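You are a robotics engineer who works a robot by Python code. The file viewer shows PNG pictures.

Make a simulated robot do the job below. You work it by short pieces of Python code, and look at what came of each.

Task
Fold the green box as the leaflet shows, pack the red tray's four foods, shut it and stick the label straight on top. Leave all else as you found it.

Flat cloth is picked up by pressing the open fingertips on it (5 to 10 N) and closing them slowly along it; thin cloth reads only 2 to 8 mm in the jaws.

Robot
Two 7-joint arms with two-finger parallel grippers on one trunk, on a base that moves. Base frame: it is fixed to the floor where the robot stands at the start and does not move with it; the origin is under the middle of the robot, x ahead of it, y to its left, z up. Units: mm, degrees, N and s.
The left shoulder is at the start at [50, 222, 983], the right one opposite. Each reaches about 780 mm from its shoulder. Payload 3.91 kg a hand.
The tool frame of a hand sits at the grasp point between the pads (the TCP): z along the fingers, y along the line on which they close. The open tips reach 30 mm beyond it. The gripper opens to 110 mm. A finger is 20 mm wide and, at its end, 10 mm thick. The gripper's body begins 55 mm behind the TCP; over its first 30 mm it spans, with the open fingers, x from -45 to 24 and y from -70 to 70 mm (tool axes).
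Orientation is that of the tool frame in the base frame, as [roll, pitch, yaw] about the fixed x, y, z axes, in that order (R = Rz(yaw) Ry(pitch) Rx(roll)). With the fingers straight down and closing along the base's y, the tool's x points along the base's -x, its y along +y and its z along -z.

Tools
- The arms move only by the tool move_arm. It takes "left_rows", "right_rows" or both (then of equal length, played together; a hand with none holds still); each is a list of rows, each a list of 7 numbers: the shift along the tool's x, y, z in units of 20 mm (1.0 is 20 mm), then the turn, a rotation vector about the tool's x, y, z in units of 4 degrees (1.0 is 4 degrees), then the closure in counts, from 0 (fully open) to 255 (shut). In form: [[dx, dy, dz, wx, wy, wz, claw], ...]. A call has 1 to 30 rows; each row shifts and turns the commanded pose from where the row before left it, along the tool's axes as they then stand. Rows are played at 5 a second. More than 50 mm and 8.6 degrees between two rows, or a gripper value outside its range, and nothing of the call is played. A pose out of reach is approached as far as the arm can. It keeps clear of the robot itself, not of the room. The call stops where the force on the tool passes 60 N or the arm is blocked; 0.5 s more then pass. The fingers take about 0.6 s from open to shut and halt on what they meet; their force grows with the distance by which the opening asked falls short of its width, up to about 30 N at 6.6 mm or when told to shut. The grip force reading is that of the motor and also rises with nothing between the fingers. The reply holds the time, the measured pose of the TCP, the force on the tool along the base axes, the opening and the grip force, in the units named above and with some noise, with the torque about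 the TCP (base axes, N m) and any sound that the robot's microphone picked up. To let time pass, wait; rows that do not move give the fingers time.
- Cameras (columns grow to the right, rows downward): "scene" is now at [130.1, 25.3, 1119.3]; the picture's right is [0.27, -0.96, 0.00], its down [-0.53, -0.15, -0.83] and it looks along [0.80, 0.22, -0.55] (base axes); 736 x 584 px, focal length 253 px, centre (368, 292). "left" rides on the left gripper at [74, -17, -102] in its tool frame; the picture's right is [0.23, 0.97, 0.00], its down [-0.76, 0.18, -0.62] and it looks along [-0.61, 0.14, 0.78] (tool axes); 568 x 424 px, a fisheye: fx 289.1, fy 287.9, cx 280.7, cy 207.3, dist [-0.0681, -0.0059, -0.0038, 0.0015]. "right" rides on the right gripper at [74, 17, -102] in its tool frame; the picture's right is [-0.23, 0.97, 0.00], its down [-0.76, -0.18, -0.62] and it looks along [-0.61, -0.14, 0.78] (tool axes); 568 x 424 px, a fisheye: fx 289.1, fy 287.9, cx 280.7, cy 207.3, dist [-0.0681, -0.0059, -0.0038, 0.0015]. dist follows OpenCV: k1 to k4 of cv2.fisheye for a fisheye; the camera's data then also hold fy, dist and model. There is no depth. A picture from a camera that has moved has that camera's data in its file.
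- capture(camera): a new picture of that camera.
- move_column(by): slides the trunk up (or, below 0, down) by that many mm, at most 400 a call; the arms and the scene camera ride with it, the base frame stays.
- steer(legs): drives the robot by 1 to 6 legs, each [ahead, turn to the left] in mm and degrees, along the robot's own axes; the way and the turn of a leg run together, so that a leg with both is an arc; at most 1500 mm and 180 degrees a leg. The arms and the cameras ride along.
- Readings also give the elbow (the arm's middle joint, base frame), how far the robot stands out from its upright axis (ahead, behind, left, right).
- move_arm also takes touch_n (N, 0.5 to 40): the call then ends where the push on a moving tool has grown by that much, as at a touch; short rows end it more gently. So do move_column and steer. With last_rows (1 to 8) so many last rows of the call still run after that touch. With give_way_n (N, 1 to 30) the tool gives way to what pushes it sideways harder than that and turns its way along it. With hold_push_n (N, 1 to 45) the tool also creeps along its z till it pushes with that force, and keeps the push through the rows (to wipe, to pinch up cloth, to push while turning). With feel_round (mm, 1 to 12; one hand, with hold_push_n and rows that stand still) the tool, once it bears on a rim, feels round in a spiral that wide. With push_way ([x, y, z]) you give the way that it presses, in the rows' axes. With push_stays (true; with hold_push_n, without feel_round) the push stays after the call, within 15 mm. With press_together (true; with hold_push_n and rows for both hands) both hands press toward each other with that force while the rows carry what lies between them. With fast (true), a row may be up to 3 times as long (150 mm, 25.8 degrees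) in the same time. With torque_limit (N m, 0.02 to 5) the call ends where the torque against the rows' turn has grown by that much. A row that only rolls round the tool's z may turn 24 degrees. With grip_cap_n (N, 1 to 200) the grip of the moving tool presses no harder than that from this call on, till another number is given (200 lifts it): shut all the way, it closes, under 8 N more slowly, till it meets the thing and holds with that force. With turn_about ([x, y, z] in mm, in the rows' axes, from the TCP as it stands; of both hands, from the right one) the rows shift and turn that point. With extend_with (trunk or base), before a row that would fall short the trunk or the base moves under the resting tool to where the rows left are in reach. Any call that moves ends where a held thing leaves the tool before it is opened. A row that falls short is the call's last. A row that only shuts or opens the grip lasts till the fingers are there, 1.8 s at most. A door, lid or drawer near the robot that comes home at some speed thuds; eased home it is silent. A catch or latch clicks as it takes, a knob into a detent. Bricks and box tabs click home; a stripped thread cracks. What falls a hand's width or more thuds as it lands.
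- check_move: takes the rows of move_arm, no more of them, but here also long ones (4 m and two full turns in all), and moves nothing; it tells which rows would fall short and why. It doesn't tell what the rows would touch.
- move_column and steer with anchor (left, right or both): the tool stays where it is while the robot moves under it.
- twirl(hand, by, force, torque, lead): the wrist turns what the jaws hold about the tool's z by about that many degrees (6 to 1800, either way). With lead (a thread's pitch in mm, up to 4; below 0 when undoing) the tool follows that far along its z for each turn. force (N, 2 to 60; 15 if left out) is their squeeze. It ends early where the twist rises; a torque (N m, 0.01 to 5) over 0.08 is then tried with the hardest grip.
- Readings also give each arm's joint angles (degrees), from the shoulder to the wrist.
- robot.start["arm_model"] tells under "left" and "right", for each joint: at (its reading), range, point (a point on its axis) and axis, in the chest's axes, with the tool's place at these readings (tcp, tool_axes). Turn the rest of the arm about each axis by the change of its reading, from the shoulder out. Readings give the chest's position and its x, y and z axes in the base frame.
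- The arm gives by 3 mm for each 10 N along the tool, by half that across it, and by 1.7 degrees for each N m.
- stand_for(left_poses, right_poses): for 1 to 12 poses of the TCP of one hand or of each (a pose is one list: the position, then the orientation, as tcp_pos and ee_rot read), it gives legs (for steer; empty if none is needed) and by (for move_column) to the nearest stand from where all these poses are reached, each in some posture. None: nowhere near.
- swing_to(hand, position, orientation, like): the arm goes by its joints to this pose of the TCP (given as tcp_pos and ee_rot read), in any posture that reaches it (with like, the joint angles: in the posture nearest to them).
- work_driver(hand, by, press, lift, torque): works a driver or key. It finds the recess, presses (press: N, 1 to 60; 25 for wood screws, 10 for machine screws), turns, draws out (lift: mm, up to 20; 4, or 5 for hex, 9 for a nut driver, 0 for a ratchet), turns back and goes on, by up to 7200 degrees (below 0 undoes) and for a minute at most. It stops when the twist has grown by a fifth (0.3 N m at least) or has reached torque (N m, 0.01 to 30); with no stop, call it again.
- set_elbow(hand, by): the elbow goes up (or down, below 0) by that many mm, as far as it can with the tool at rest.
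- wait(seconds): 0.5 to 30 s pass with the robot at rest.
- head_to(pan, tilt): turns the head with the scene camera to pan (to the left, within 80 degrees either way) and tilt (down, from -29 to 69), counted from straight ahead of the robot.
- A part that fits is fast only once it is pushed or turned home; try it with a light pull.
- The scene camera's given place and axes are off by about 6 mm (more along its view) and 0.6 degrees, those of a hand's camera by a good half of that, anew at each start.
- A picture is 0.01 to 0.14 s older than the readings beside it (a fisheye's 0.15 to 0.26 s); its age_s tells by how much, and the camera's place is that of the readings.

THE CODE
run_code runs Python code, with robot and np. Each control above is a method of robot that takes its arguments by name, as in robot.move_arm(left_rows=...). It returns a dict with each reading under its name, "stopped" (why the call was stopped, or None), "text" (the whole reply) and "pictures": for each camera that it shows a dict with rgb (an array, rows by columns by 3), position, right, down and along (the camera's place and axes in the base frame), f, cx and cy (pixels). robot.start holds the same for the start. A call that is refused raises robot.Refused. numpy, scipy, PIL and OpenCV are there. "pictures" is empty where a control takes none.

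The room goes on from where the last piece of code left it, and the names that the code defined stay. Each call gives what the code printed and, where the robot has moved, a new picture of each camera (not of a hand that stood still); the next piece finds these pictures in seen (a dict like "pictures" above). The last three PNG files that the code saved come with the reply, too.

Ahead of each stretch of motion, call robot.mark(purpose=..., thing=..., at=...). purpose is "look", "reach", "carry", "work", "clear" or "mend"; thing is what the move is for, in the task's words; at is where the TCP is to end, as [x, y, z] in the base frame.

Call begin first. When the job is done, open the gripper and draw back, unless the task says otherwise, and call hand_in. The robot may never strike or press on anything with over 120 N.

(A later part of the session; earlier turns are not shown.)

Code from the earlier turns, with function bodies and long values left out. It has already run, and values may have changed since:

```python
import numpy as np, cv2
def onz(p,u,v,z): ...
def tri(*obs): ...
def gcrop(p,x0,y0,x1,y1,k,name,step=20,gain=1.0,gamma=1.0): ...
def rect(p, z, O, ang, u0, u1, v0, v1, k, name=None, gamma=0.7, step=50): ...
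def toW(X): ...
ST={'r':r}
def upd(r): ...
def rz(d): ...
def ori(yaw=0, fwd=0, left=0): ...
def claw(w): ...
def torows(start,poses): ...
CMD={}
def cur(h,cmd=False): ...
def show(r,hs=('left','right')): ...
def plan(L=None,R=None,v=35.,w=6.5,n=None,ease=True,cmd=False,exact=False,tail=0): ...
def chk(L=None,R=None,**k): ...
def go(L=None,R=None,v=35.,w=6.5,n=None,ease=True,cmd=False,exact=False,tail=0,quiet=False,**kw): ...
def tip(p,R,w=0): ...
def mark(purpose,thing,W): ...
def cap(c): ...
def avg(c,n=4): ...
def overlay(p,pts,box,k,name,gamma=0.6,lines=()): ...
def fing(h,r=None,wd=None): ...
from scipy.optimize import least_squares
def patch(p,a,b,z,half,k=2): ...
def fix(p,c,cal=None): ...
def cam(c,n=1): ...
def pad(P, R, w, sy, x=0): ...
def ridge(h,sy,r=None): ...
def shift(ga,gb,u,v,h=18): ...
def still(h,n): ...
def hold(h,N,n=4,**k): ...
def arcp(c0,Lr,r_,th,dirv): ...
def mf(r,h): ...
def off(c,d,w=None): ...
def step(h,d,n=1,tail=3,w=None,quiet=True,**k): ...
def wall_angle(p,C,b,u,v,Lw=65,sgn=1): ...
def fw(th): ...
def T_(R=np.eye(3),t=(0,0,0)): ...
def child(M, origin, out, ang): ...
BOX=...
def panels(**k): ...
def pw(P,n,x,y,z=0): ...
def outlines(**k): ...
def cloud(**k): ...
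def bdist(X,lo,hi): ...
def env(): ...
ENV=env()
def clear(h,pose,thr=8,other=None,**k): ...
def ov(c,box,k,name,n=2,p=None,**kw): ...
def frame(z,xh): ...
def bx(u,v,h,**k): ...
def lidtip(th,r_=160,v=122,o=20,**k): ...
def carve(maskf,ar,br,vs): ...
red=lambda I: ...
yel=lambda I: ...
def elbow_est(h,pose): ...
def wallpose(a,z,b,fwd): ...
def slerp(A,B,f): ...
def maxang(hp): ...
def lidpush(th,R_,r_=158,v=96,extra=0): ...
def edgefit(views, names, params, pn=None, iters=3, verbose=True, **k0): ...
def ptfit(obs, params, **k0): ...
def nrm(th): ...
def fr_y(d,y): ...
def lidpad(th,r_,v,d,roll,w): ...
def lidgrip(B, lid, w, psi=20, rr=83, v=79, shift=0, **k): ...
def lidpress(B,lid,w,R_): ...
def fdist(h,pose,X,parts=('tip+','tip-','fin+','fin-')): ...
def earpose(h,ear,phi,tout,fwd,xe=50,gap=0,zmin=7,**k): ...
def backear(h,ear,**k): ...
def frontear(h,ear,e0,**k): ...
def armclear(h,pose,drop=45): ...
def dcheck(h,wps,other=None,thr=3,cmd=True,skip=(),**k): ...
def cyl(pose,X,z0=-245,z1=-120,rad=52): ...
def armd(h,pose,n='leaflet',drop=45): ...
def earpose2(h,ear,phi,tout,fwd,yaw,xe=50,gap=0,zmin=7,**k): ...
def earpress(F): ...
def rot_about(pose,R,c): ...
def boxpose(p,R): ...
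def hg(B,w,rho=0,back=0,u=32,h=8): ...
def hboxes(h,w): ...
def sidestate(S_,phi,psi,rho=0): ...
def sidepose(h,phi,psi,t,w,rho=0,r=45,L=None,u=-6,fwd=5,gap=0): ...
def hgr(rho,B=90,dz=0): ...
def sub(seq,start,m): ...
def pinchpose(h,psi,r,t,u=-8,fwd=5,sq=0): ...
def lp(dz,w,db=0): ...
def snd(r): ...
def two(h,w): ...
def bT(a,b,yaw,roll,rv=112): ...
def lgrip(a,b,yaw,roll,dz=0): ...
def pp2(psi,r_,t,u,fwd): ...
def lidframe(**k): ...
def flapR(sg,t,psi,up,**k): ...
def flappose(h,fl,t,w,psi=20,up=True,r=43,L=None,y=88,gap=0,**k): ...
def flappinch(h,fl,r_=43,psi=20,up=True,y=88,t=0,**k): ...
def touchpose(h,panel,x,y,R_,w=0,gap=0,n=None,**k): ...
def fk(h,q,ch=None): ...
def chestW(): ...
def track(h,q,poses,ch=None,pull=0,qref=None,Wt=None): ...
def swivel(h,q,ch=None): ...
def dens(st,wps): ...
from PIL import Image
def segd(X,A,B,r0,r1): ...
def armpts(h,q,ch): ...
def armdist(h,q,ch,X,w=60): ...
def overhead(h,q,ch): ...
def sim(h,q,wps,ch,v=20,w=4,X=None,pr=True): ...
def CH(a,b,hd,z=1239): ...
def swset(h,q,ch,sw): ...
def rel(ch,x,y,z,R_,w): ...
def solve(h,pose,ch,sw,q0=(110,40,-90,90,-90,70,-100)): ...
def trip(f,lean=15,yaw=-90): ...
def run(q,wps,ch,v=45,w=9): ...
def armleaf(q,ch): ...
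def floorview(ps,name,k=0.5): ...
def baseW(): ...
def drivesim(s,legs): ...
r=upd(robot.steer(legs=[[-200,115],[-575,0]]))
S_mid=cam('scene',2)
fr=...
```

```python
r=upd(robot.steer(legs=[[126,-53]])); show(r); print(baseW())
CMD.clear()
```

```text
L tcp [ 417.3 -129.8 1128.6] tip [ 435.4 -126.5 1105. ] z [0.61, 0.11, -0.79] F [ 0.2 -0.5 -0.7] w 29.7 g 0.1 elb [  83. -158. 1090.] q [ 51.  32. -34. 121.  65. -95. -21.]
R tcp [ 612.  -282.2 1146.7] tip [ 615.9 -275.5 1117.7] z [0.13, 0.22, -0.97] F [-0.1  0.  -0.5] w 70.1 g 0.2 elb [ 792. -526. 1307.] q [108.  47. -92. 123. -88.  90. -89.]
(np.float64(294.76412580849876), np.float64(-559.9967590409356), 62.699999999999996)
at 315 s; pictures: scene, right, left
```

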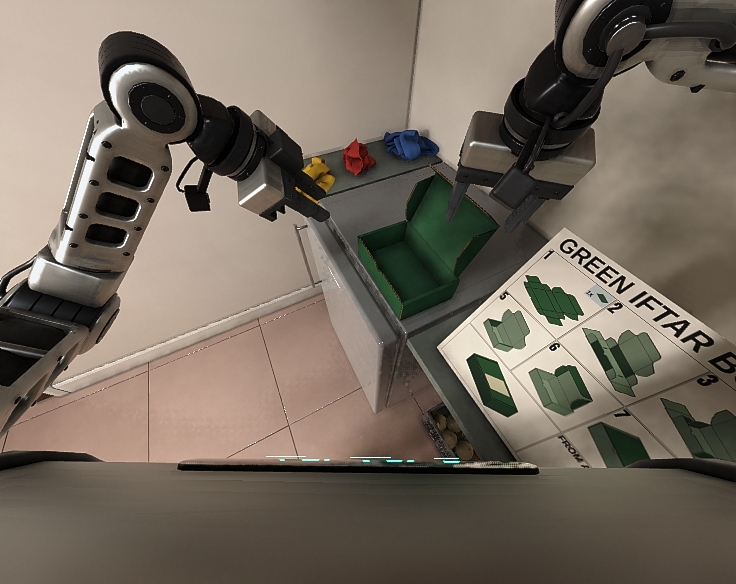

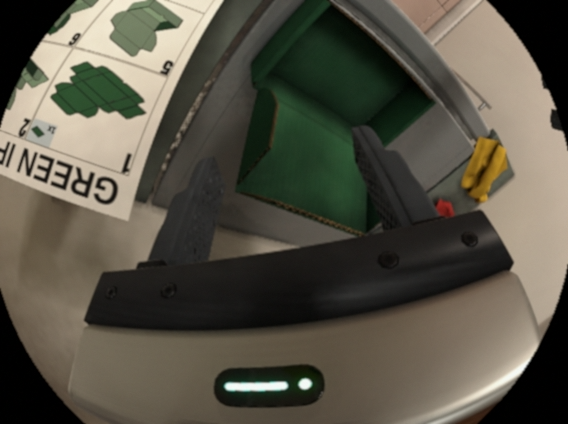

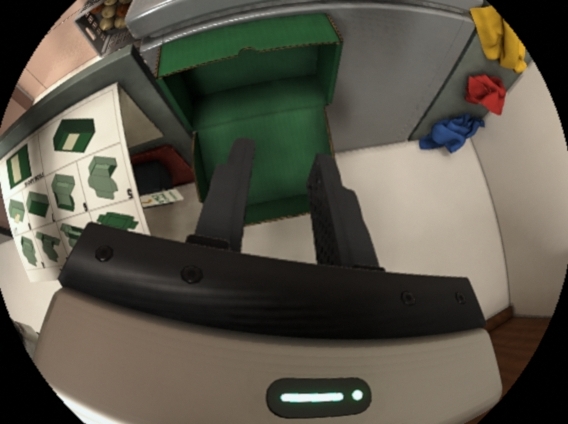

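```python
S_f=cam('scene',2); L_f=cam('left',2); R_f=cam('right',2)
lf=[[(575,-345,850),(729,-345,1105),(729,-782,1105),(575,-782,850),(575,-345,850)]]
overlay(S_f,[],(336,140,736,480),3,'a.png',lines=outlines()+lf);
overlay(L_f,[],(0,0,400,300),3,'b.png',lines=outlines()+lf);
overlay(R_f,[],(0,0,460,300),3,'c.png',lines=outlines()+lf);
X,e=tri((S_f,564.5,227.5),(R_f,127,221)); print('leaflet top-left',toW(X),e)
chF=chestW(); LIDX=np.vstack([cloud()[n] for n in ('lid','tuck','fl','fr')])
V1=tip((730,-290,1135),ori(28,4),80); V2=tip((850,-430,1105),ori(5,-8),100)
sim('right',ST['r']['right_joint angles'],[V1,V2,tip((900,-590,1050),ori(0,-15),100)],chF,X=LIDX);
```

```text
leaflet top-left [ 721.  -337.4 1113.1] [0.7, 0.7]
tip [ 730. -290. 1135.] q [110.  54. -94. 102. -80. 101. -97.] sw 1 elb [ 802. -560. 1303.] min leaf arm/hand, over, X [111.  28.  48.  53.] err 0
tip [ 850. -430. 1105.] q [ 109.   83.  -95.   97.  -78.  104. -105.] sw -7 elb [ 802. -700. 1257.] min leaf arm/hand, over, X [82. 38. 50. 56.] err 0
tip [ 900. -590. 1050.] q [ 106.  104.  -98.   90.  -82.  108. -128.] sw -8 elb [ 756. -793. 1224.] min leaf arm/hand, over, X [ 56. 112.  86. 194.] err 0
at 315 s; pictures: a.png, b.png, c.png
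```

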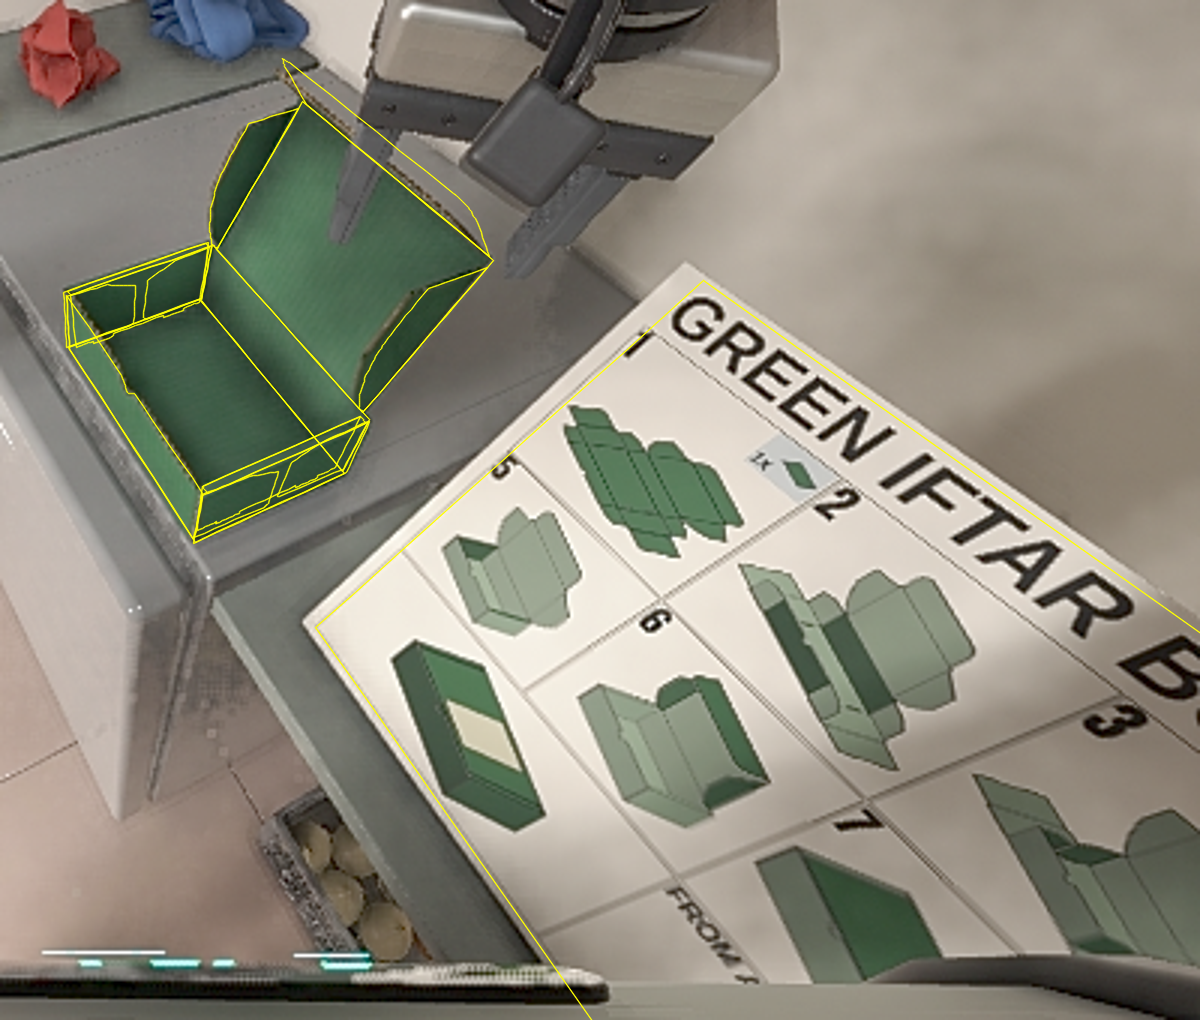

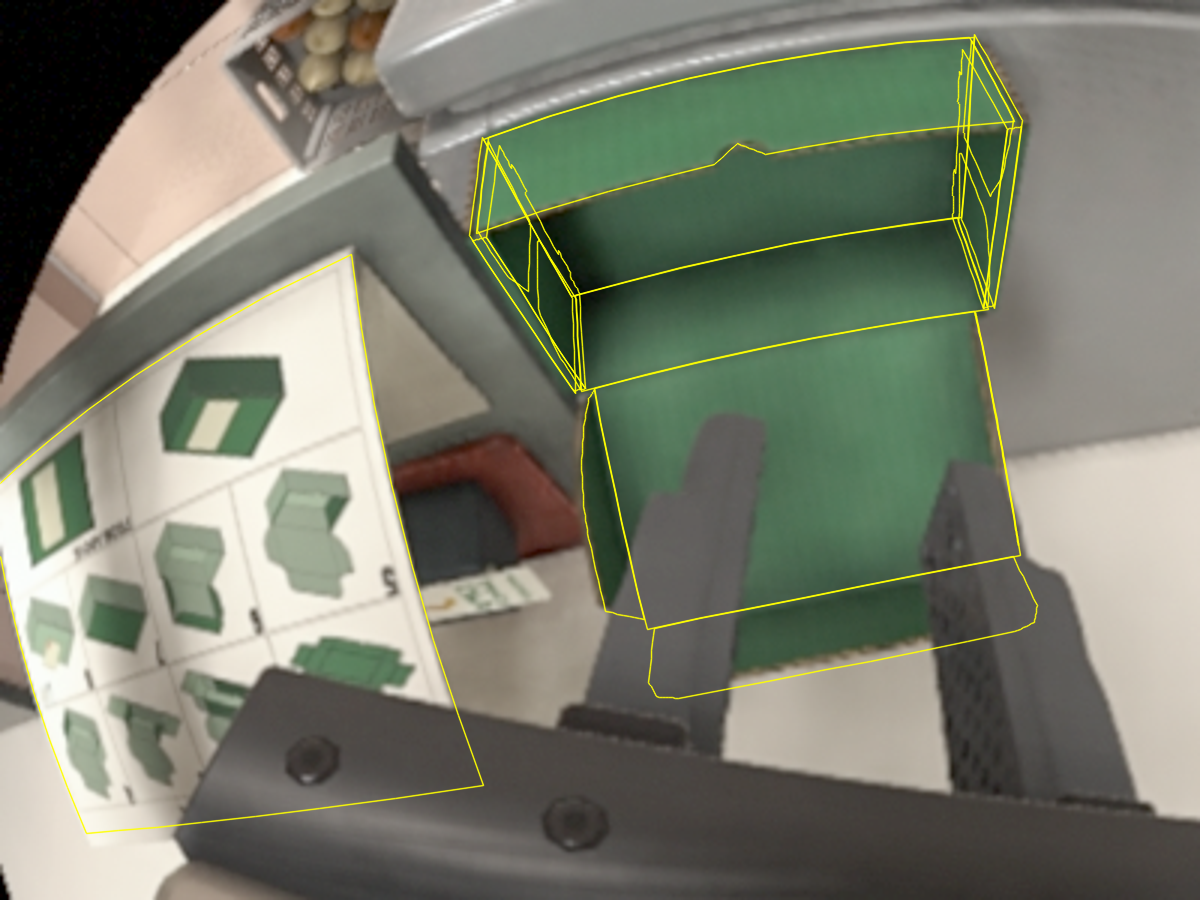

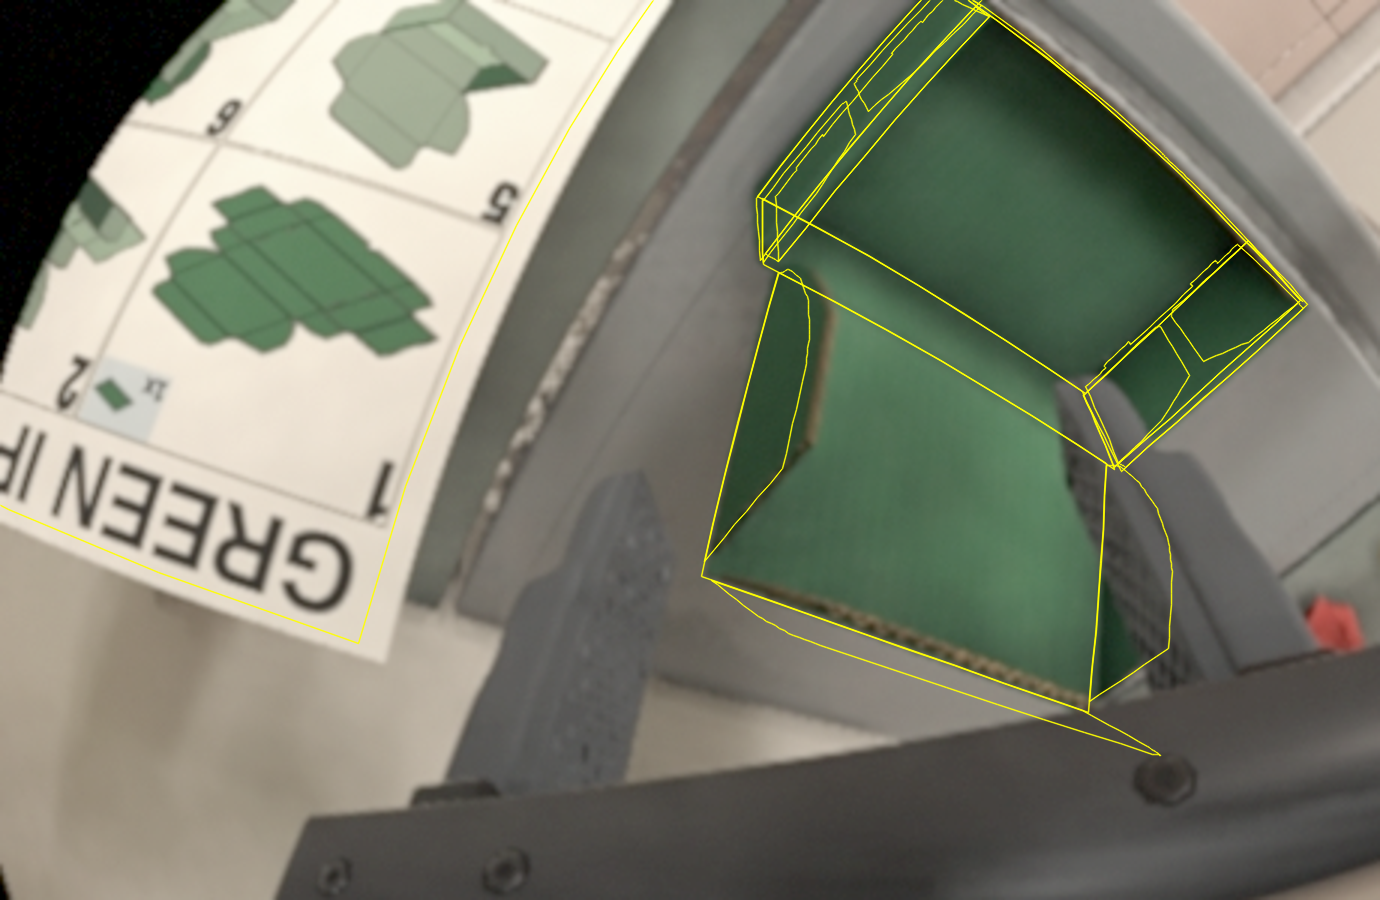

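```python
BOX.update(tuck=80,fr=95)
ENV['leaflet']=np.array([(572+t*151,b_,850+t*264) for t in np.linspace(0,1,30) for b_ in np.linspace(-336,-790,60)])
LIDX=np.vstack([cloud()[n] for n in ('lid','tuck','fl','fr')])
V1=tip((725,-275,1138),ori(28,4),80); V1b=tip((790,-320,1135),ori(18,0),90); V2=tip((860,-450,1100),ori(3,-6),105)
sim('right',ST['r']['right_joint angles'],[V1,V1b,V2],chF,X=LIDX)
mark('reach','foods on the red tray',V2[0])
r=go(R=[V1,V1b,V2],v=30,w=4)
T1=cam('right',3); gcrop(T1,0,0,568,300,2.5,'a.png',gamma=0.75)
```

```text
tip [ 725. -275. 1138.] q [109.  51. -94.  99. -80. 101. -97.] sw 2 elb [ 798. -545. 1306.] min leaf arm/hand, over, X [104.  24.  45.  63.] err 0
tip [ 790. -320. 1135.] q [ 110.   62.  -94.   97.  -79.  102. -100.] sw -2 elb [ 810. -601. 1291.] min leaf arm/hand, over, X [93. 36. 45. 68.] err 0
tip [ 860. -450. 1100.] q [ 109.   86.  -95.   99.  -81.  105. -105.] sw -8 elb [ 797. -717. 1251.] min leaf arm/hand, over, X [ 69.  71.  51. 107.] err 0
R tcp [ 863.7 -451.3 1129.6] tip [ 860.5 -451.2 1099.8] z [-0.11, 0.0, -0.99] F [-0.3 -0.6  0.2] w 105.3 g 0.1 elb [ 799. -718. 1252.] q [ 106.   86.  -92.   99.  -80.  105. -106.]
  > right joints allow a turn about the tool's z of: [270.0, -60.0]
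at 319 s; pictures: scene, right, a.png
```

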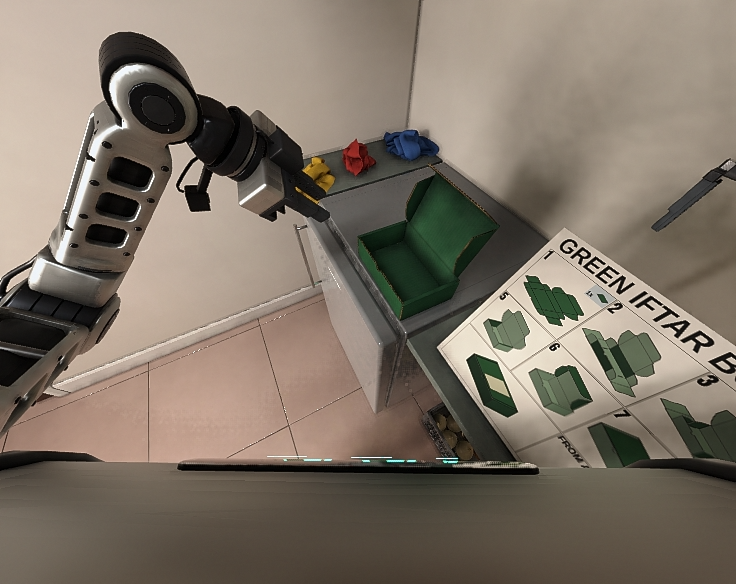

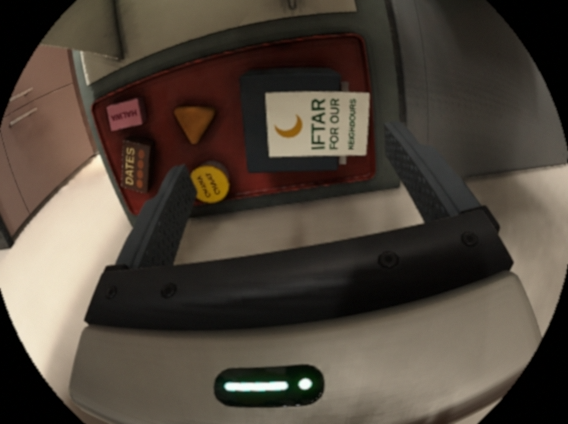

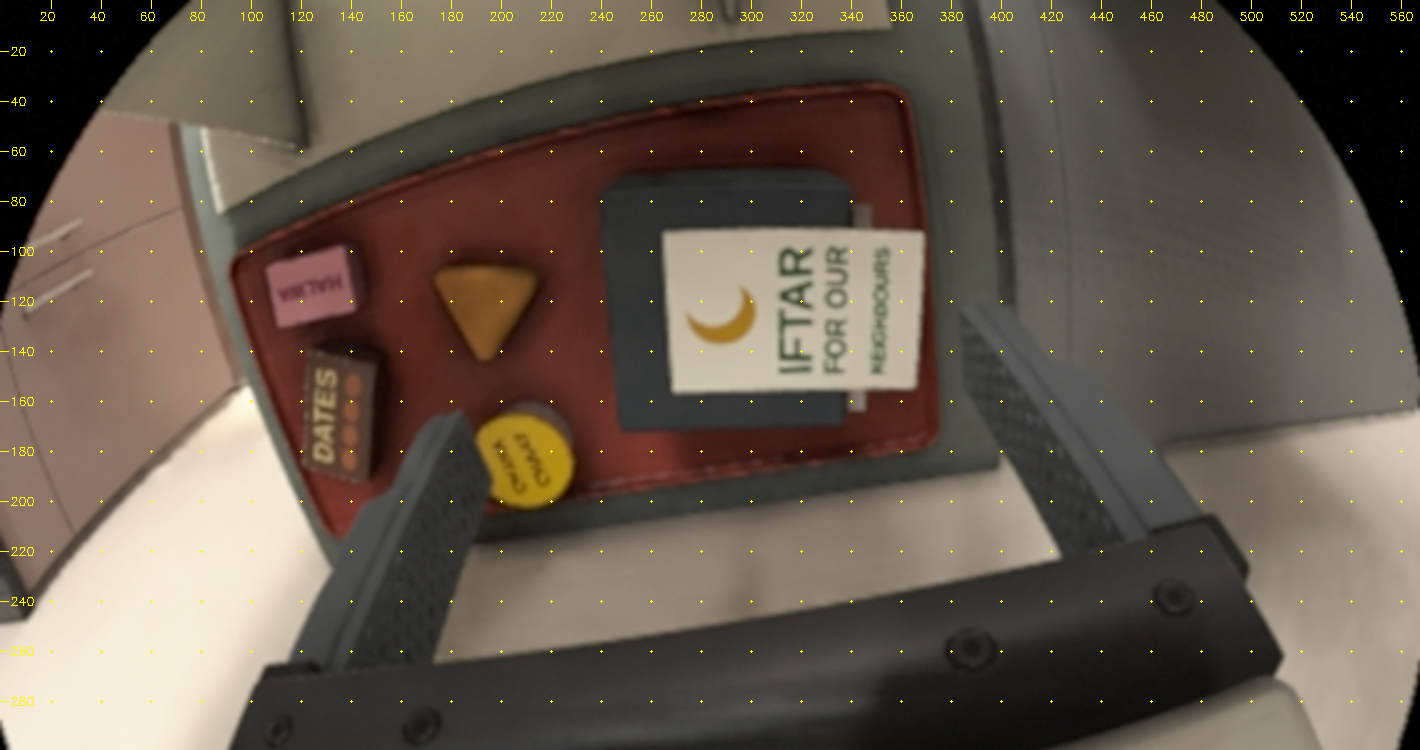

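```python
ims=[rect(T1,z,(0,0),15.6,770,1040,-800,-310,2.0,None,gamma=0.7,step=25) for z in (857,885)]
Image.fromarray(np.vstack(ims)).save('a.png')
gcrop(T1,90,80,250,220,8,'b.png',gamma=0.65,step=10)
gcrop(T1,230,55,390,190,8,'c.png',gamma=0.65,step=10)
print(toW(T1['position']))
```

```text
[ 803.8 -440.3 1238.5]
at 319 s; pictures: a.png, b.png, c.png
```

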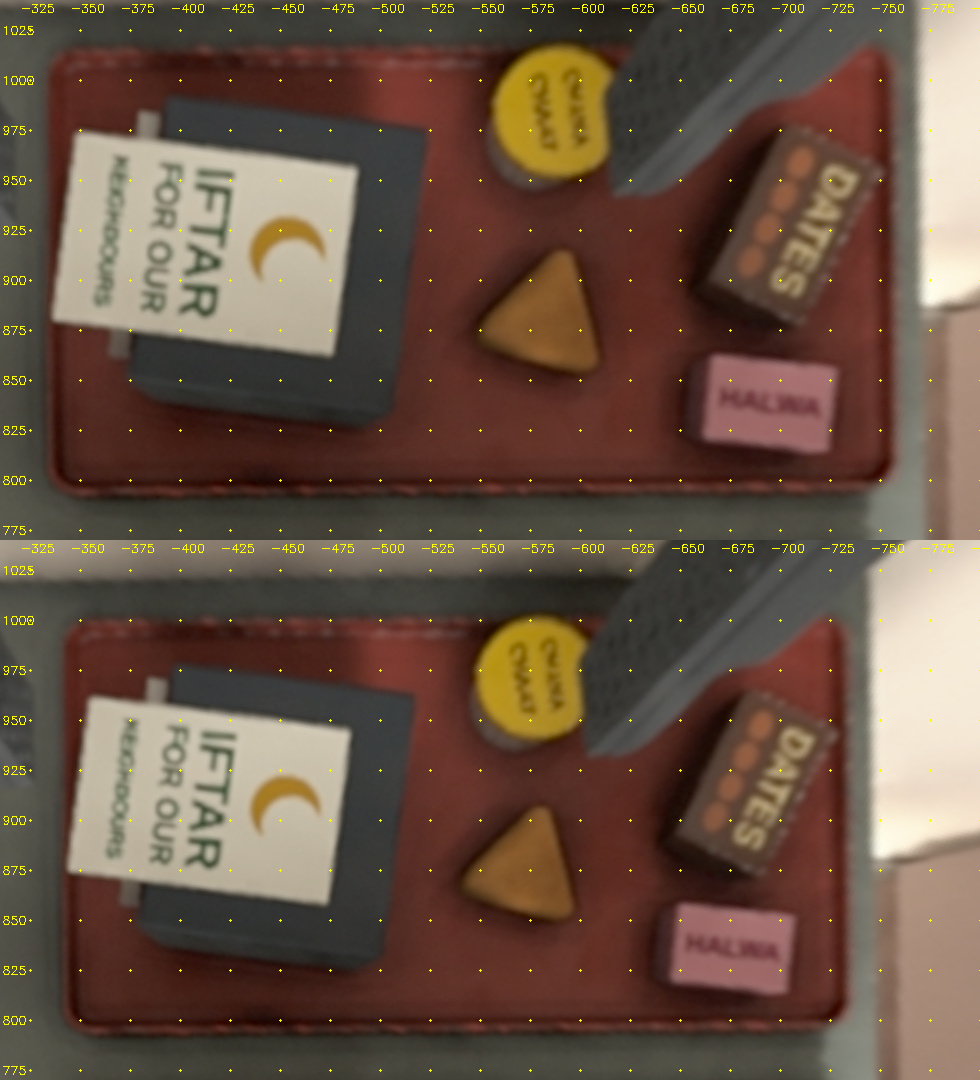

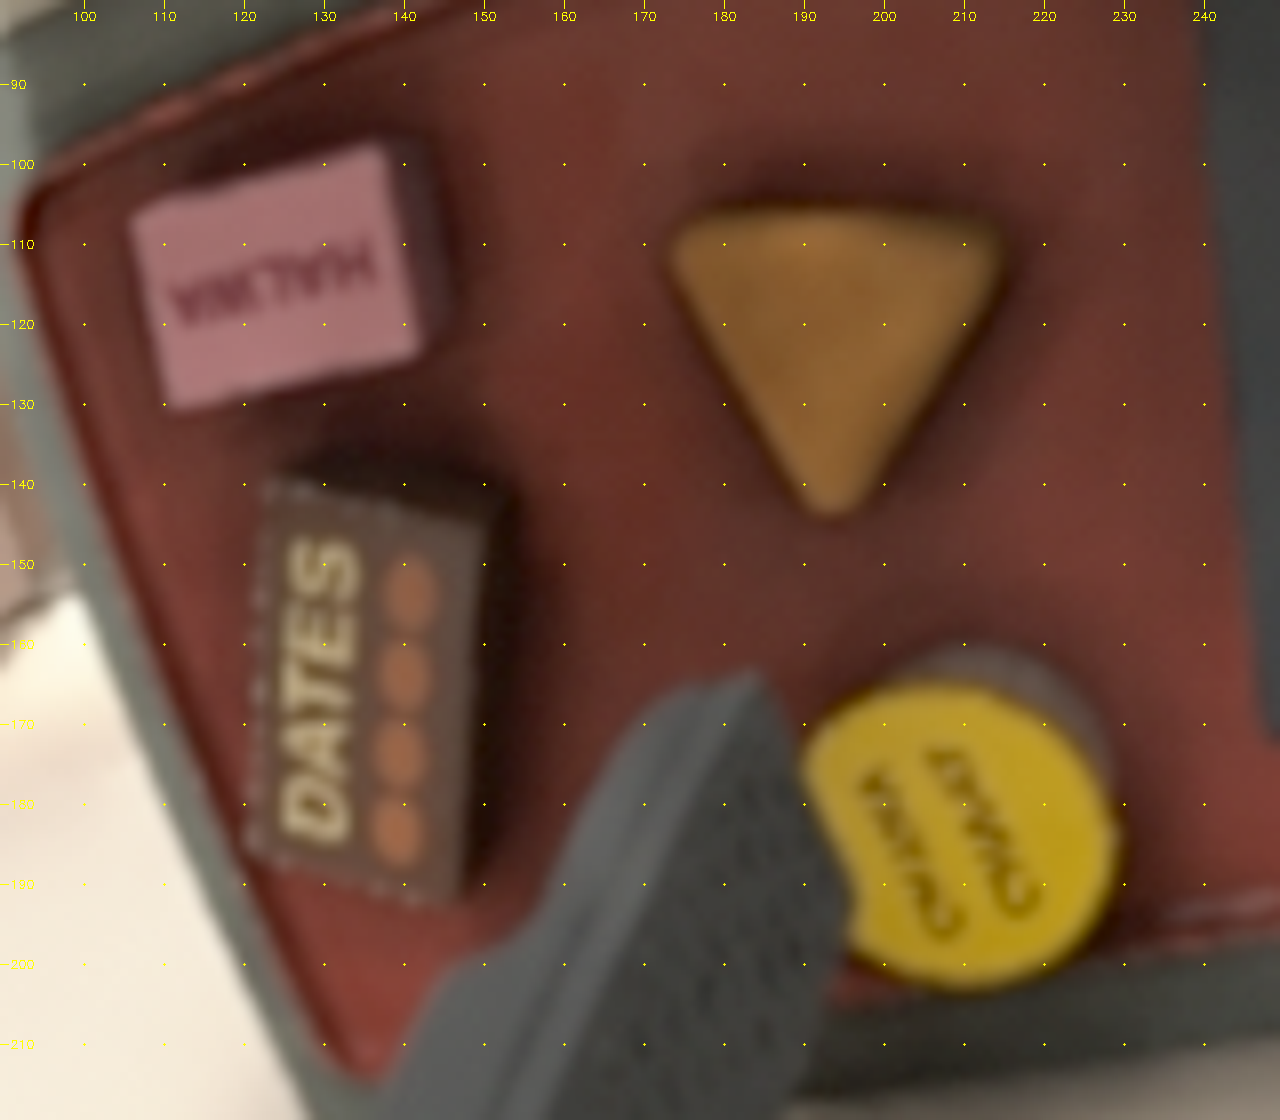

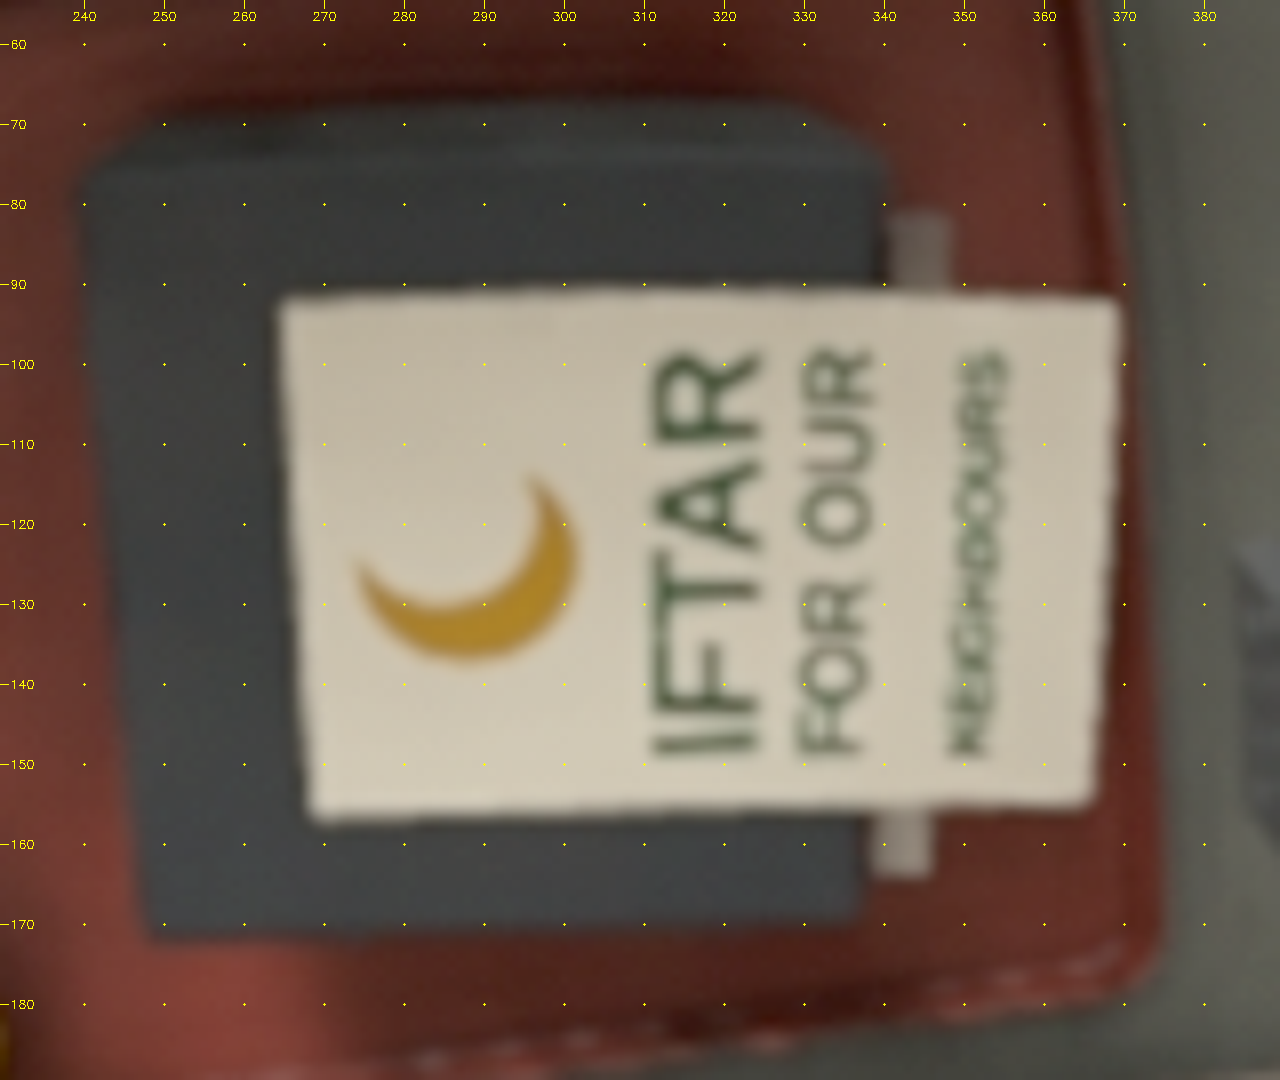

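```python
WALL=np.array([(1024,b_,z_) for b_ in np.arange(-800,-300,15) for z_ in np.arange(850,1400,15)],float)
Rch=ori(0,10); A1=tip(np.array([965,-575,866])-Rch[:,2]*140,Rch,82)
sim('right',ST['r']['right_joint angles'],[tip((915,-545,1060),ori(1,3),90),A1,tip((965,-575,866),Rch,82)],chF,X=WALL)
mark('reach','chana chaat cup',A1[0])
r=go(R=[tip((915,-545,1060),ori(1,3),90),A1],v=28,w=4,cmd=True)
T2=cam('right',3); gcrop(T2,40,0,460,260,3.3,'a.png',gamma=0.65)
```

```text
tip [ 915. -545. 1060.] q [ 104.  103.  -94.  103.  -94.   99. -118.] sw -9 elb [ 759. -789. 1228.] min leaf arm/hand, over, X [51. 92. 89. 27.] err 0
tip [ 941. -575. 1004.] q [ 101.  108. -101.  105. -102.   85. -120.] sw -2 elb [ 739. -813. 1222.] min leaf arm/hand, over, X [ 45.  82. 137.  27.] err 0
tip [ 965. -575.  866.] q [  94.   97. -124.   90. -101.   55. -118.] sw 22 elb [ 771. -770. 1228.] min leaf arm/hand, over, X [ 46.  83. 156.   5.] err 0
R tcp [ 935.9 -575.3 1033.9] tip [ 941.1 -575.2 1004.4] z [0.17, 0.0, -0.98] F [-0.2 -0.1  0.5] w 81.9 g 0.0 elb [ 738. -813. 1215.] q [ 105.  109. -104.  105. -103.   86. -120.]
  > right joints allow a turn about the tool's z of: [290.0, -50.0]
at 321 s; pictures: scene, right, a.png
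```

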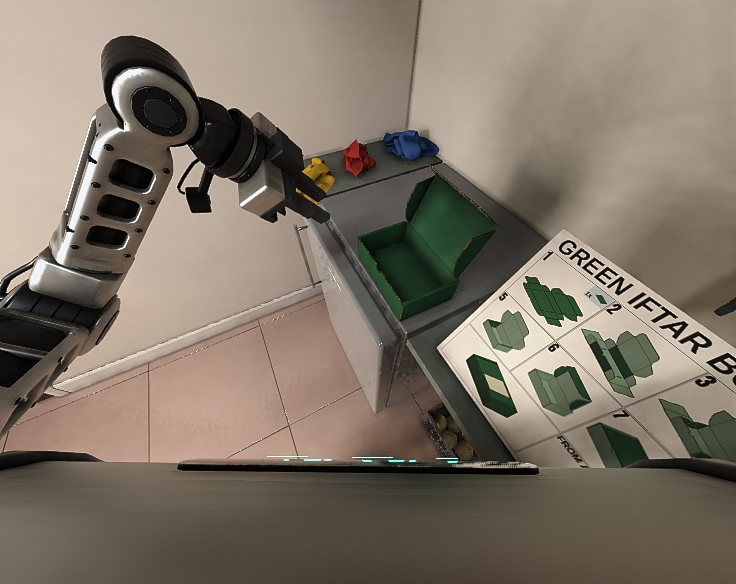

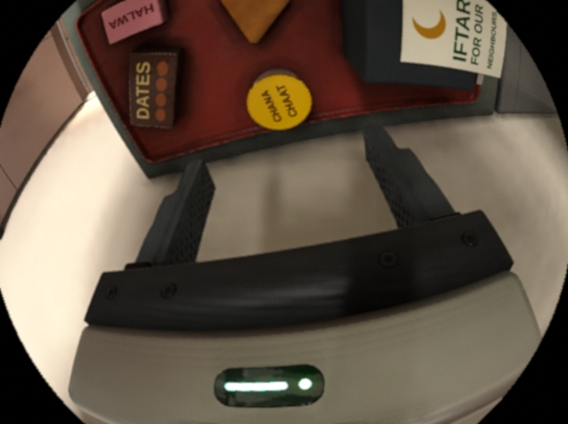

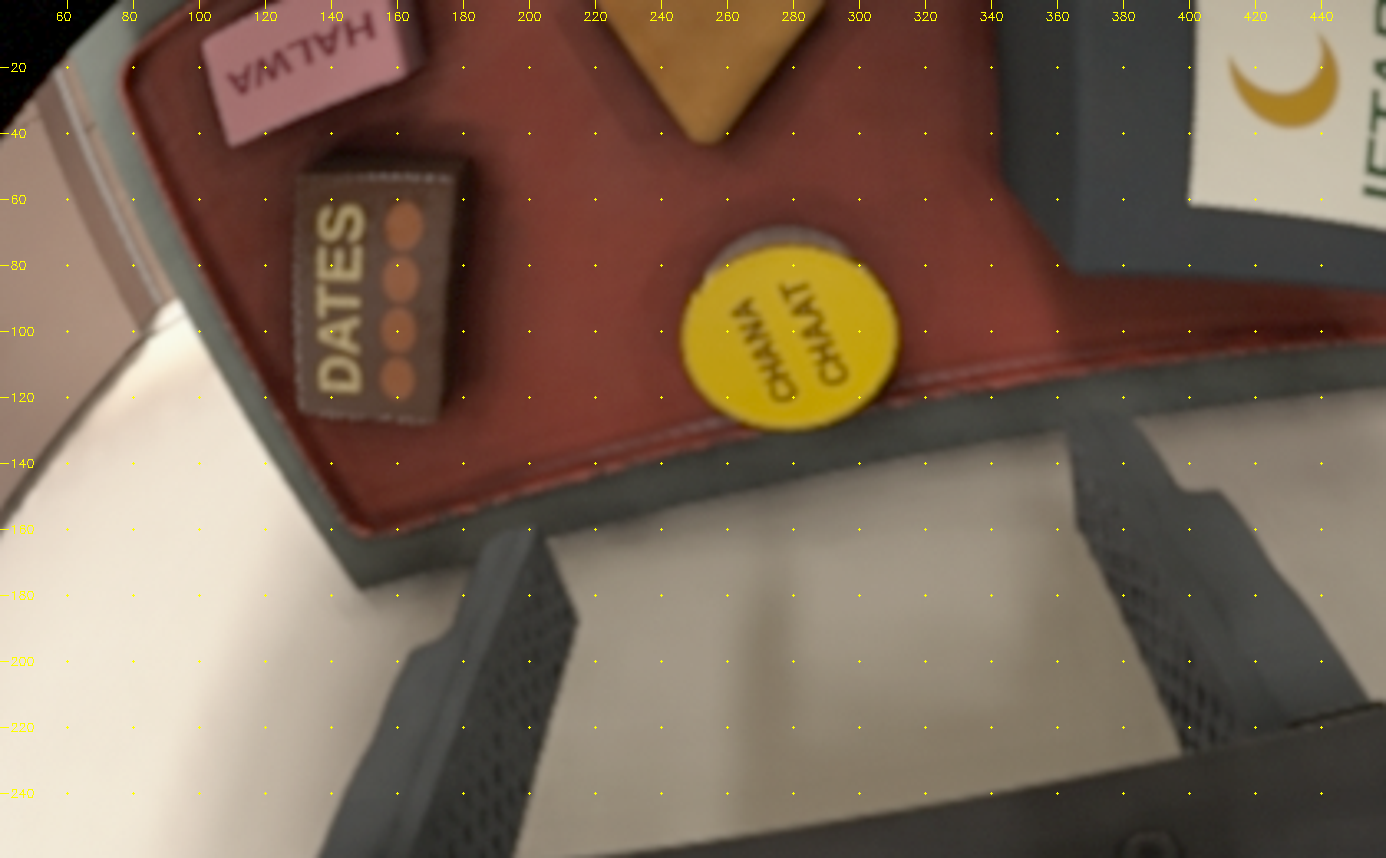

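```python
def tW(*o):
    X,e=tri(*o); return np.round(toW(X),1),e
def zW(p,u,v,z): return np.round(toW(onz(p,u,v,z)),1)
print('dates',[tW((T1,*a_),(T2,*b_)) for a_,b_ in [((122.7,138.8),(129.7,52.5)),((150.5,145),(178.5,52.5)),((146.8,193),(173,128)),((120,186.5),(130,124))]])
print('halwa',[tW((T1,*a_),(T2,*b_)) for a_,b_ in [((105.6,106.3),(100.6,13)),((110.8,131),(109.3,44.5)),((142.3,123.8),(163.5,22.5))]])
print('samosa',tW((T1,193.3,144),(T2,253.5,43.5)))
print('label',tW((T1,268.2,157.2),(T2,400,62)))
print('disp',tW((T1,247.8,172.3),(T2,365,82.5)))
print('shelf corner',zW(T2,149.5,178,850),zW(T2,300,142,850),zW(T2,440,119,850))
# cup lid outline in both views
def ring(p,c,rad):
    rgb=np.asarray(p['rgb']).astype(float); m=((rgb[...,0]+rgb[...,1])/2-rgb[...,2]>70)&(rgb[...,1]>0.6*rgb[...,0])
    Y,X=np.mgrid[:m.shape[0],:m.shape[1]]; m&=np.hypot(X-c[0],Y-c[1])<rad
    cs,_=cv2.findContours(m.astype(np.uint8),cv2.RETR_EXTERNAL,cv2.CHAIN_APPROX_NONE); return max(cs,key=len)[:,0,:].astype(float)
c1=ring(T1,(210,184),26); c1=c1[c1[:,0]>199]; c2=ring(T2,(279,102),40)
def f(x): return np.concatenate([[np.hypot(*(toW(onz(p,u,v,x[2]))[:2]-x[:2]))-x[3] for u,v in c] for p,c in ((T1,c1),(T2,c2))])
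s=least_squares(f,[965,-575,895,29]); print('cup lid',s.x,np.std(s.fun))
print('cup foot',zW(T2,279,68,854),zW(T2,279,73.5,s.x[2]),zW(T1,212,160.3,854))
```

```text
dates [(array([ 874.4, -702.5,  867.5]), [0.2, 0.2]), (array([ 896.4, -654.2,  871.5]), [0.2, 0.2]), (array([ 972.8, -692.5,  872.2]), [0.7, 0.7]), (array([ 942.5, -725.2,  891. ]), [0.1, 0.1])]
halwa [(array([ 813.4, -715.8,  868. ]), [0.2, 0.2]), (array([ 854. , -715.1,  875.3]), [0.2, 0.2]), (array([ 860.8, -656.8,  871.2]), [0.1, 0.1])]
samosa (array([ 911.3, -587.2,  870.7]), [0.1, 0.1])
label (array([ 927.2, -479.6,  931.9]), [0.3, 0.3])
disp (array([ 944. , -508.1,  927.7]), [0.4, 0.4])
shelf corner [1044.9 -773.5  850. ] [1046.  -569.6  850. ] [1043.  -387.3  850. ]
cup lid [ 971.4 -578.8  884.5   29.4] 0.5176805513745385
cup foot [ 947.8 -572.   854. ] [ 942.  -571.9  884.5] [ 947.5 -572.6  854. ]
at 321 s; pictures: none, as the robot has not moved
```

```python
WALL[:,0]=1032
def armq(): return ST['r']['right_joint angles']
Gc=tip((974.5,-578.3,863),Rch,80)
Pc=tip((603+31+3.5,-137,863),Rch,58)
wpc=[off(Gc,-Rch[:,2]*60,58),tip((935,-555,1010),ori(0,6),58),tip((860,-440,1098),ori(3,3),58),tip((790,-320,1135),ori(6,3),58),tip((718,-268,1140),ori(6,5),58),tip((650,-215,1118),ori(3,8),58),tip((630,-150,1050),Rch,58),off(Pc,(-4,0,75)),Pc]
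sim('right',armq(),[Gc]+wpc,chF,X=np.vstack([WALL,LIDX]))
for p_ in wpc[4:]: print(clear('right',p_,thr=15,other=cur('left')))
```

```text
tip [ 974. -578.  863.] q [  99.   97. -129.   87.  -99.   54. -121.] sw 23 elb [ 773. -767. 1225.] min leaf arm/hand, over, X [ 40.  84. 156.   4.] err 0
tip [ 964. -578.  922.] q [ 102.  104. -118.   95. -103.   69. -121.] sw 9 elb [ 754. -796. 1219.] min leaf arm/hand, over, X [ 43. 108. 156.   8.] err 0
tip [ 935. -555. 1010.] q [ 107.  105. -105.  102.  -99.   89. -119.] sw -4 elb [ 753. -796. 1219.] min leaf arm/hand, over, X [ 42.  88. 156.  18.] err 0
tip [ 860. -440. 1098.] q [ 112.   86.  -99.  106.  -88.  102. -100.] sw -7 elb [ 797. -717. 1253.] min leaf arm/hand, over, X [45. 70. 84. 34.] err 0
tip [ 790. -320. 1135.] q [112.  62. -97.  99. -81. 101. -87.] sw -1 elb [ 808. -601. 1297.] min leaf arm/hand, over, X [73. 64. 47. 93.] err 0
tip [ 718. -268. 1140.] q [112.  49. -97.  99. -79.  99. -73.] sw 4 elb [ 793. -537. 1316.] min leaf arm/hand, over, X [100.  30.  43.  70.] err 0
tip [ 650. -215. 1118.] q [109.  34. -98.  95. -81.  96. -60.] sw 10 elb [ 761. -466. 1322.] min leaf arm/hand, over, X [112.  46.  47.  54.] err 0
tip [ 630. -150. 1050.] q [ 101.   21. -102.   80.  -87.   89.  -59.] sw 13 elb [ 722. -407. 1292.] min leaf arm/hand, over, X [108. 108.  79.  39.] err 0
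tip [ 634. -137.  938.] q [  90.   17. -107.   73.  -94.   79.  -59.] sw 14 elb [ 710. -390. 1234.] min leaf arm/hand, over, X [ 47. 130. 113.  25.] err 0
tip [ 638. -137.  863.] q [  82.   14. -110.   66.  -98.   71.  -61.] sw 15 elb [ 697. -384. 1193.] min leaf arm/hand, over, X [ 10. 131. 156.  -1.] err 0




tip+/base 10; tip-/base 10; tip+/table 11; tip-/table 11
at 321 s; pictures: none, as the robot has not moved
```

```python
def capsule_lines(p,A,B,r0,r1):
    o=toW(p['position']); out=[]
    for s_ in (1,-1):
        ln=[]
        for t in np.linspace(0,1,5):
            X=A*(1-t)+B*t; n=np.cross(B-A,X-o); n/=np.linalg.norm(n); v=o-X; e=(B-A)/np.linalg.norm(B-A); v-=e*(v@e); D=np.linalg.norm(v); rr=r0+(r1-r0)*t
            ln.append(X+rr*(s_*n*np.sqrt(1-(rr/D)**2)+v/D*rr/D))
        out.append(ln)
    return out
S_=cam('scene',2); p,R_,Sh,E,W_,ax=armpts('left',ST['r']['left_joint angles'],chestW())
print(E,toW(ST['r']['left_elbow']))
overlay(S_,[E,W_],(0,0,340,440),2.6,'a.png',lines=capsule_lines(S_,E,W_,50,50)+[[E,W_],[E-55*ax[3],E+55*ax[3]],[W_-55*ax[5],W_+55*ax[5]]]);
p,R_,Sh,E,W_,ax=armpts('left',[72,14,-66,41,136,-75,-60],(np.array([133.,-32,1155]),np.eye(3)))
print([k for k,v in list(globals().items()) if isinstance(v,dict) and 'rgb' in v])
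p,R_,Sh,E,W_,ax=armpts('left',[51,32,-34,121,65,-95,-21],CH(133.3,-32.5,-0.2,1238))
print(np.round(ax,2))
```

```text
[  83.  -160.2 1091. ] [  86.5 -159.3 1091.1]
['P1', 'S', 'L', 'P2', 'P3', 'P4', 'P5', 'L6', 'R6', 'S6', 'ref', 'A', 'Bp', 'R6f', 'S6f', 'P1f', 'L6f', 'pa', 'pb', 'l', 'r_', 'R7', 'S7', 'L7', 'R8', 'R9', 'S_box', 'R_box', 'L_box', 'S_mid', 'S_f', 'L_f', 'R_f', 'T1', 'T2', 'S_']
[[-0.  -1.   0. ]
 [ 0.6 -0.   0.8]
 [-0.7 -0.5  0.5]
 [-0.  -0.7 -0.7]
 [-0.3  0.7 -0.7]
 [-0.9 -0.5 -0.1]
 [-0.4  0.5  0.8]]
at 321 s; pictures: a.png
```

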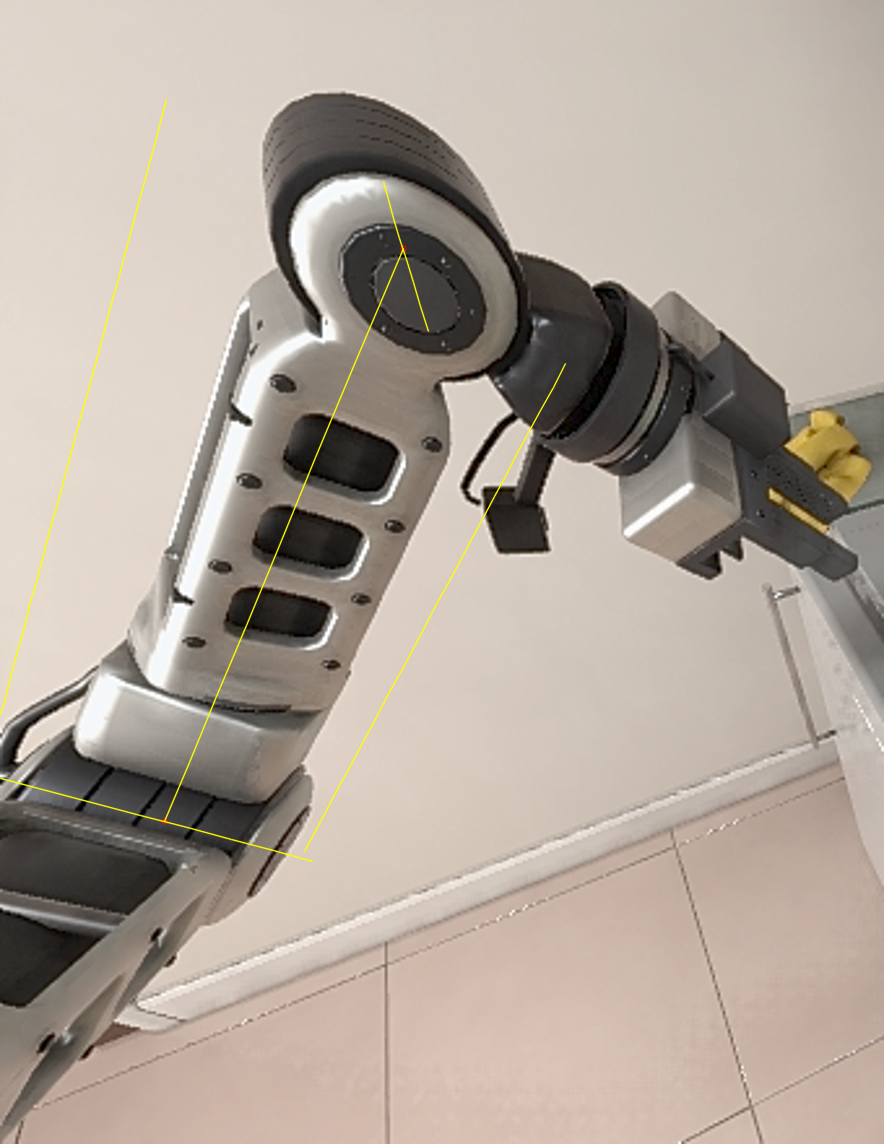

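```python
def cyld(X,c,e,hl,rad):
    Y=X-c; z=np.abs(Y@e)-hl; rr=np.linalg.norm(Y-np.outer(Y@e,e),axis=1)-rad
    return np.where((z<0)&(rr<0),np.maximum(z,rr),np.hypot(np.maximum(z,0),np.maximum(rr,0))).min()
def armdist(h,q,ch,X,w=60):
    p,R_,S_,E,W_,ax=armpts(h,q,ch)
    d_arm=min(segd(X,S_,E,55,48),segd(X,E,W_,46,42),cyld(X,E,ax[3],54,42),cyld(X,W_,ax[5],40,36))
    Y=(X-p)@R_; d_h=min(bdist(Y,*b_).min() for n,b_ in hboxes(h,w).items() if n!='wrist'); d_h=min(d_h,cyl((p,R_),X,-190,-120,45))
    return d_arm,d_h
Rch=ori(0,13); Gc=tip((971+21*np.tan(np.radians(13)),-578.3,863.5),Rch,80)
Rp=rz(-20)@Rch
Pc=tip(np.array([603+31,-137+3,863.5])+rz(-20)@[4.8,0,0],Rp,58)
wpc=[off(Gc,-Rch[:,2]*60,58),tip((935,-555,1010),ori(0,8),58),tip((860,-440,1098),ori(3,5),58),tip((790,-320,1135),ori(3,5),58),tip((718,-268,1140),ori(0,7),58),tip((655,-215,1118),ori(-6,9),58),tip((634,-145,1050),rz(-12)@Rch,58),off(Pc,(-4,0,75)),Pc]
sim('right',armq(),[Gc]+wpc,chF,X=np.vstack([WALL,LIDX]))
for p_ in wpc[4:]: print(clear('right',p_,thr=15,other=cur('left')))
```

```text
tip [ 976. -578.  864.] q [  99.   98. -129.   90. -105.   53. -117.] sw 22 elb [ 770. -772. 1224.] min leaf arm/hand, over, X [ 48.  83. 156.  31.] err 0
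tip [ 962. -578.  922.] q [ 102.  105. -118.   99. -108.   67. -118.] sw 9 elb [ 749. -801. 1218.] min leaf arm/hand, over, X [ 47. 102. 156.  35.] err 0
tip [ 935. -555. 1010.] q [ 107.  105. -105.  104. -101.   88. -118.] sw -4 elb [ 751. -799. 1218.] min leaf arm/hand, over, X [ 48.  83. 156.  49.] err 0
tip [ 860. -440. 1098.] q [112.  86. -98. 108. -89. 102. -99.] sw -7 elb [ 796. -718. 1252.] min leaf arm/hand, over, X [53. 64. 85. 72.] err 0
tip [ 790. -320. 1135.] q [112.  62. -97. 100. -83. 102. -82.] sw -1 elb [ 809. -600. 1297.] min leaf arm/hand, over, X [ 89.  62.  48. 114.] err 0
tip [ 718. -268. 1140.] q [111.  48. -96. 100. -81. 100. -66.] sw 4 elb [ 793. -535. 1316.] min leaf arm/hand, over, X [115.  28.  44.  71.] err 0
tip [ 655. -215. 1118.] q [109.  34. -97.  95. -82.  97. -52.] sw 9 elb [ 761. -467. 1320.] min leaf arm/hand, over, X [127.  46.  48.  52.] err 0
tip [ 634. -145. 1050.] q [ 101.   18. -102.   76.  -88.   93.  -48.] sw 13 elb [ 709. -394. 1290.] min leaf arm/hand, over, X [120. 107.  78.  30.] err 0
tip [ 635. -136.  938.] q [  89.   13. -107.   67.  -93.   83.  -42.] sw 14 elb [ 693. -376. 1231.] min leaf arm/hand, over, X [ 59. 133. 115.  10.] err 0
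tip [ 639. -136.  864.] q [  81.   10. -110.   59.  -96.   76.  -44.] sw 15 elb [ 678. -371. 1188.] min leaf arm/hand, over, X [ 21. 128. 156.  10.] err 0




tip+/base 10; tip-/base 10; tip+/B 12; fin+/B 14; body/lid 10; tip+/table 11; tip-/table 11
at 321 s; pictures: none, as the robot has not moved
```

```python
mark('reach','chana chaat cup',Gc[0])
r=go(R=[off(Gc,-Rch[:,2]*60),Gc],v=20,w=4,cmd=True)
T3=cam('right',2)
cupc=lambda c,r_,z: [[(c[0]+r_*np.cos(t),c[1]+r_*np.sin(t),z) for t in np.linspace(0,2*np.pi,25)]]
overlay(T3,[],(100,0,480,300),3,'a.png',lines=cupc((971.4,-578.8),29.4,884.5));
```

```text
R tcp [ 968.9 -578.5  892.4] tip [ 975.6 -578.5  863.2] z [0.22, 0.0, -0.97] F [ 0.7  1.4 -0.1] w 80.5 g 0.0 elb [ 773. -774. 1226.] q [  93.   98. -124.   90. -104.   53. -117.]
  > right joints allow a turn about the tool's z of: [290.0, -50.0]
at 323 s; pictures: scene, right, a.png
```

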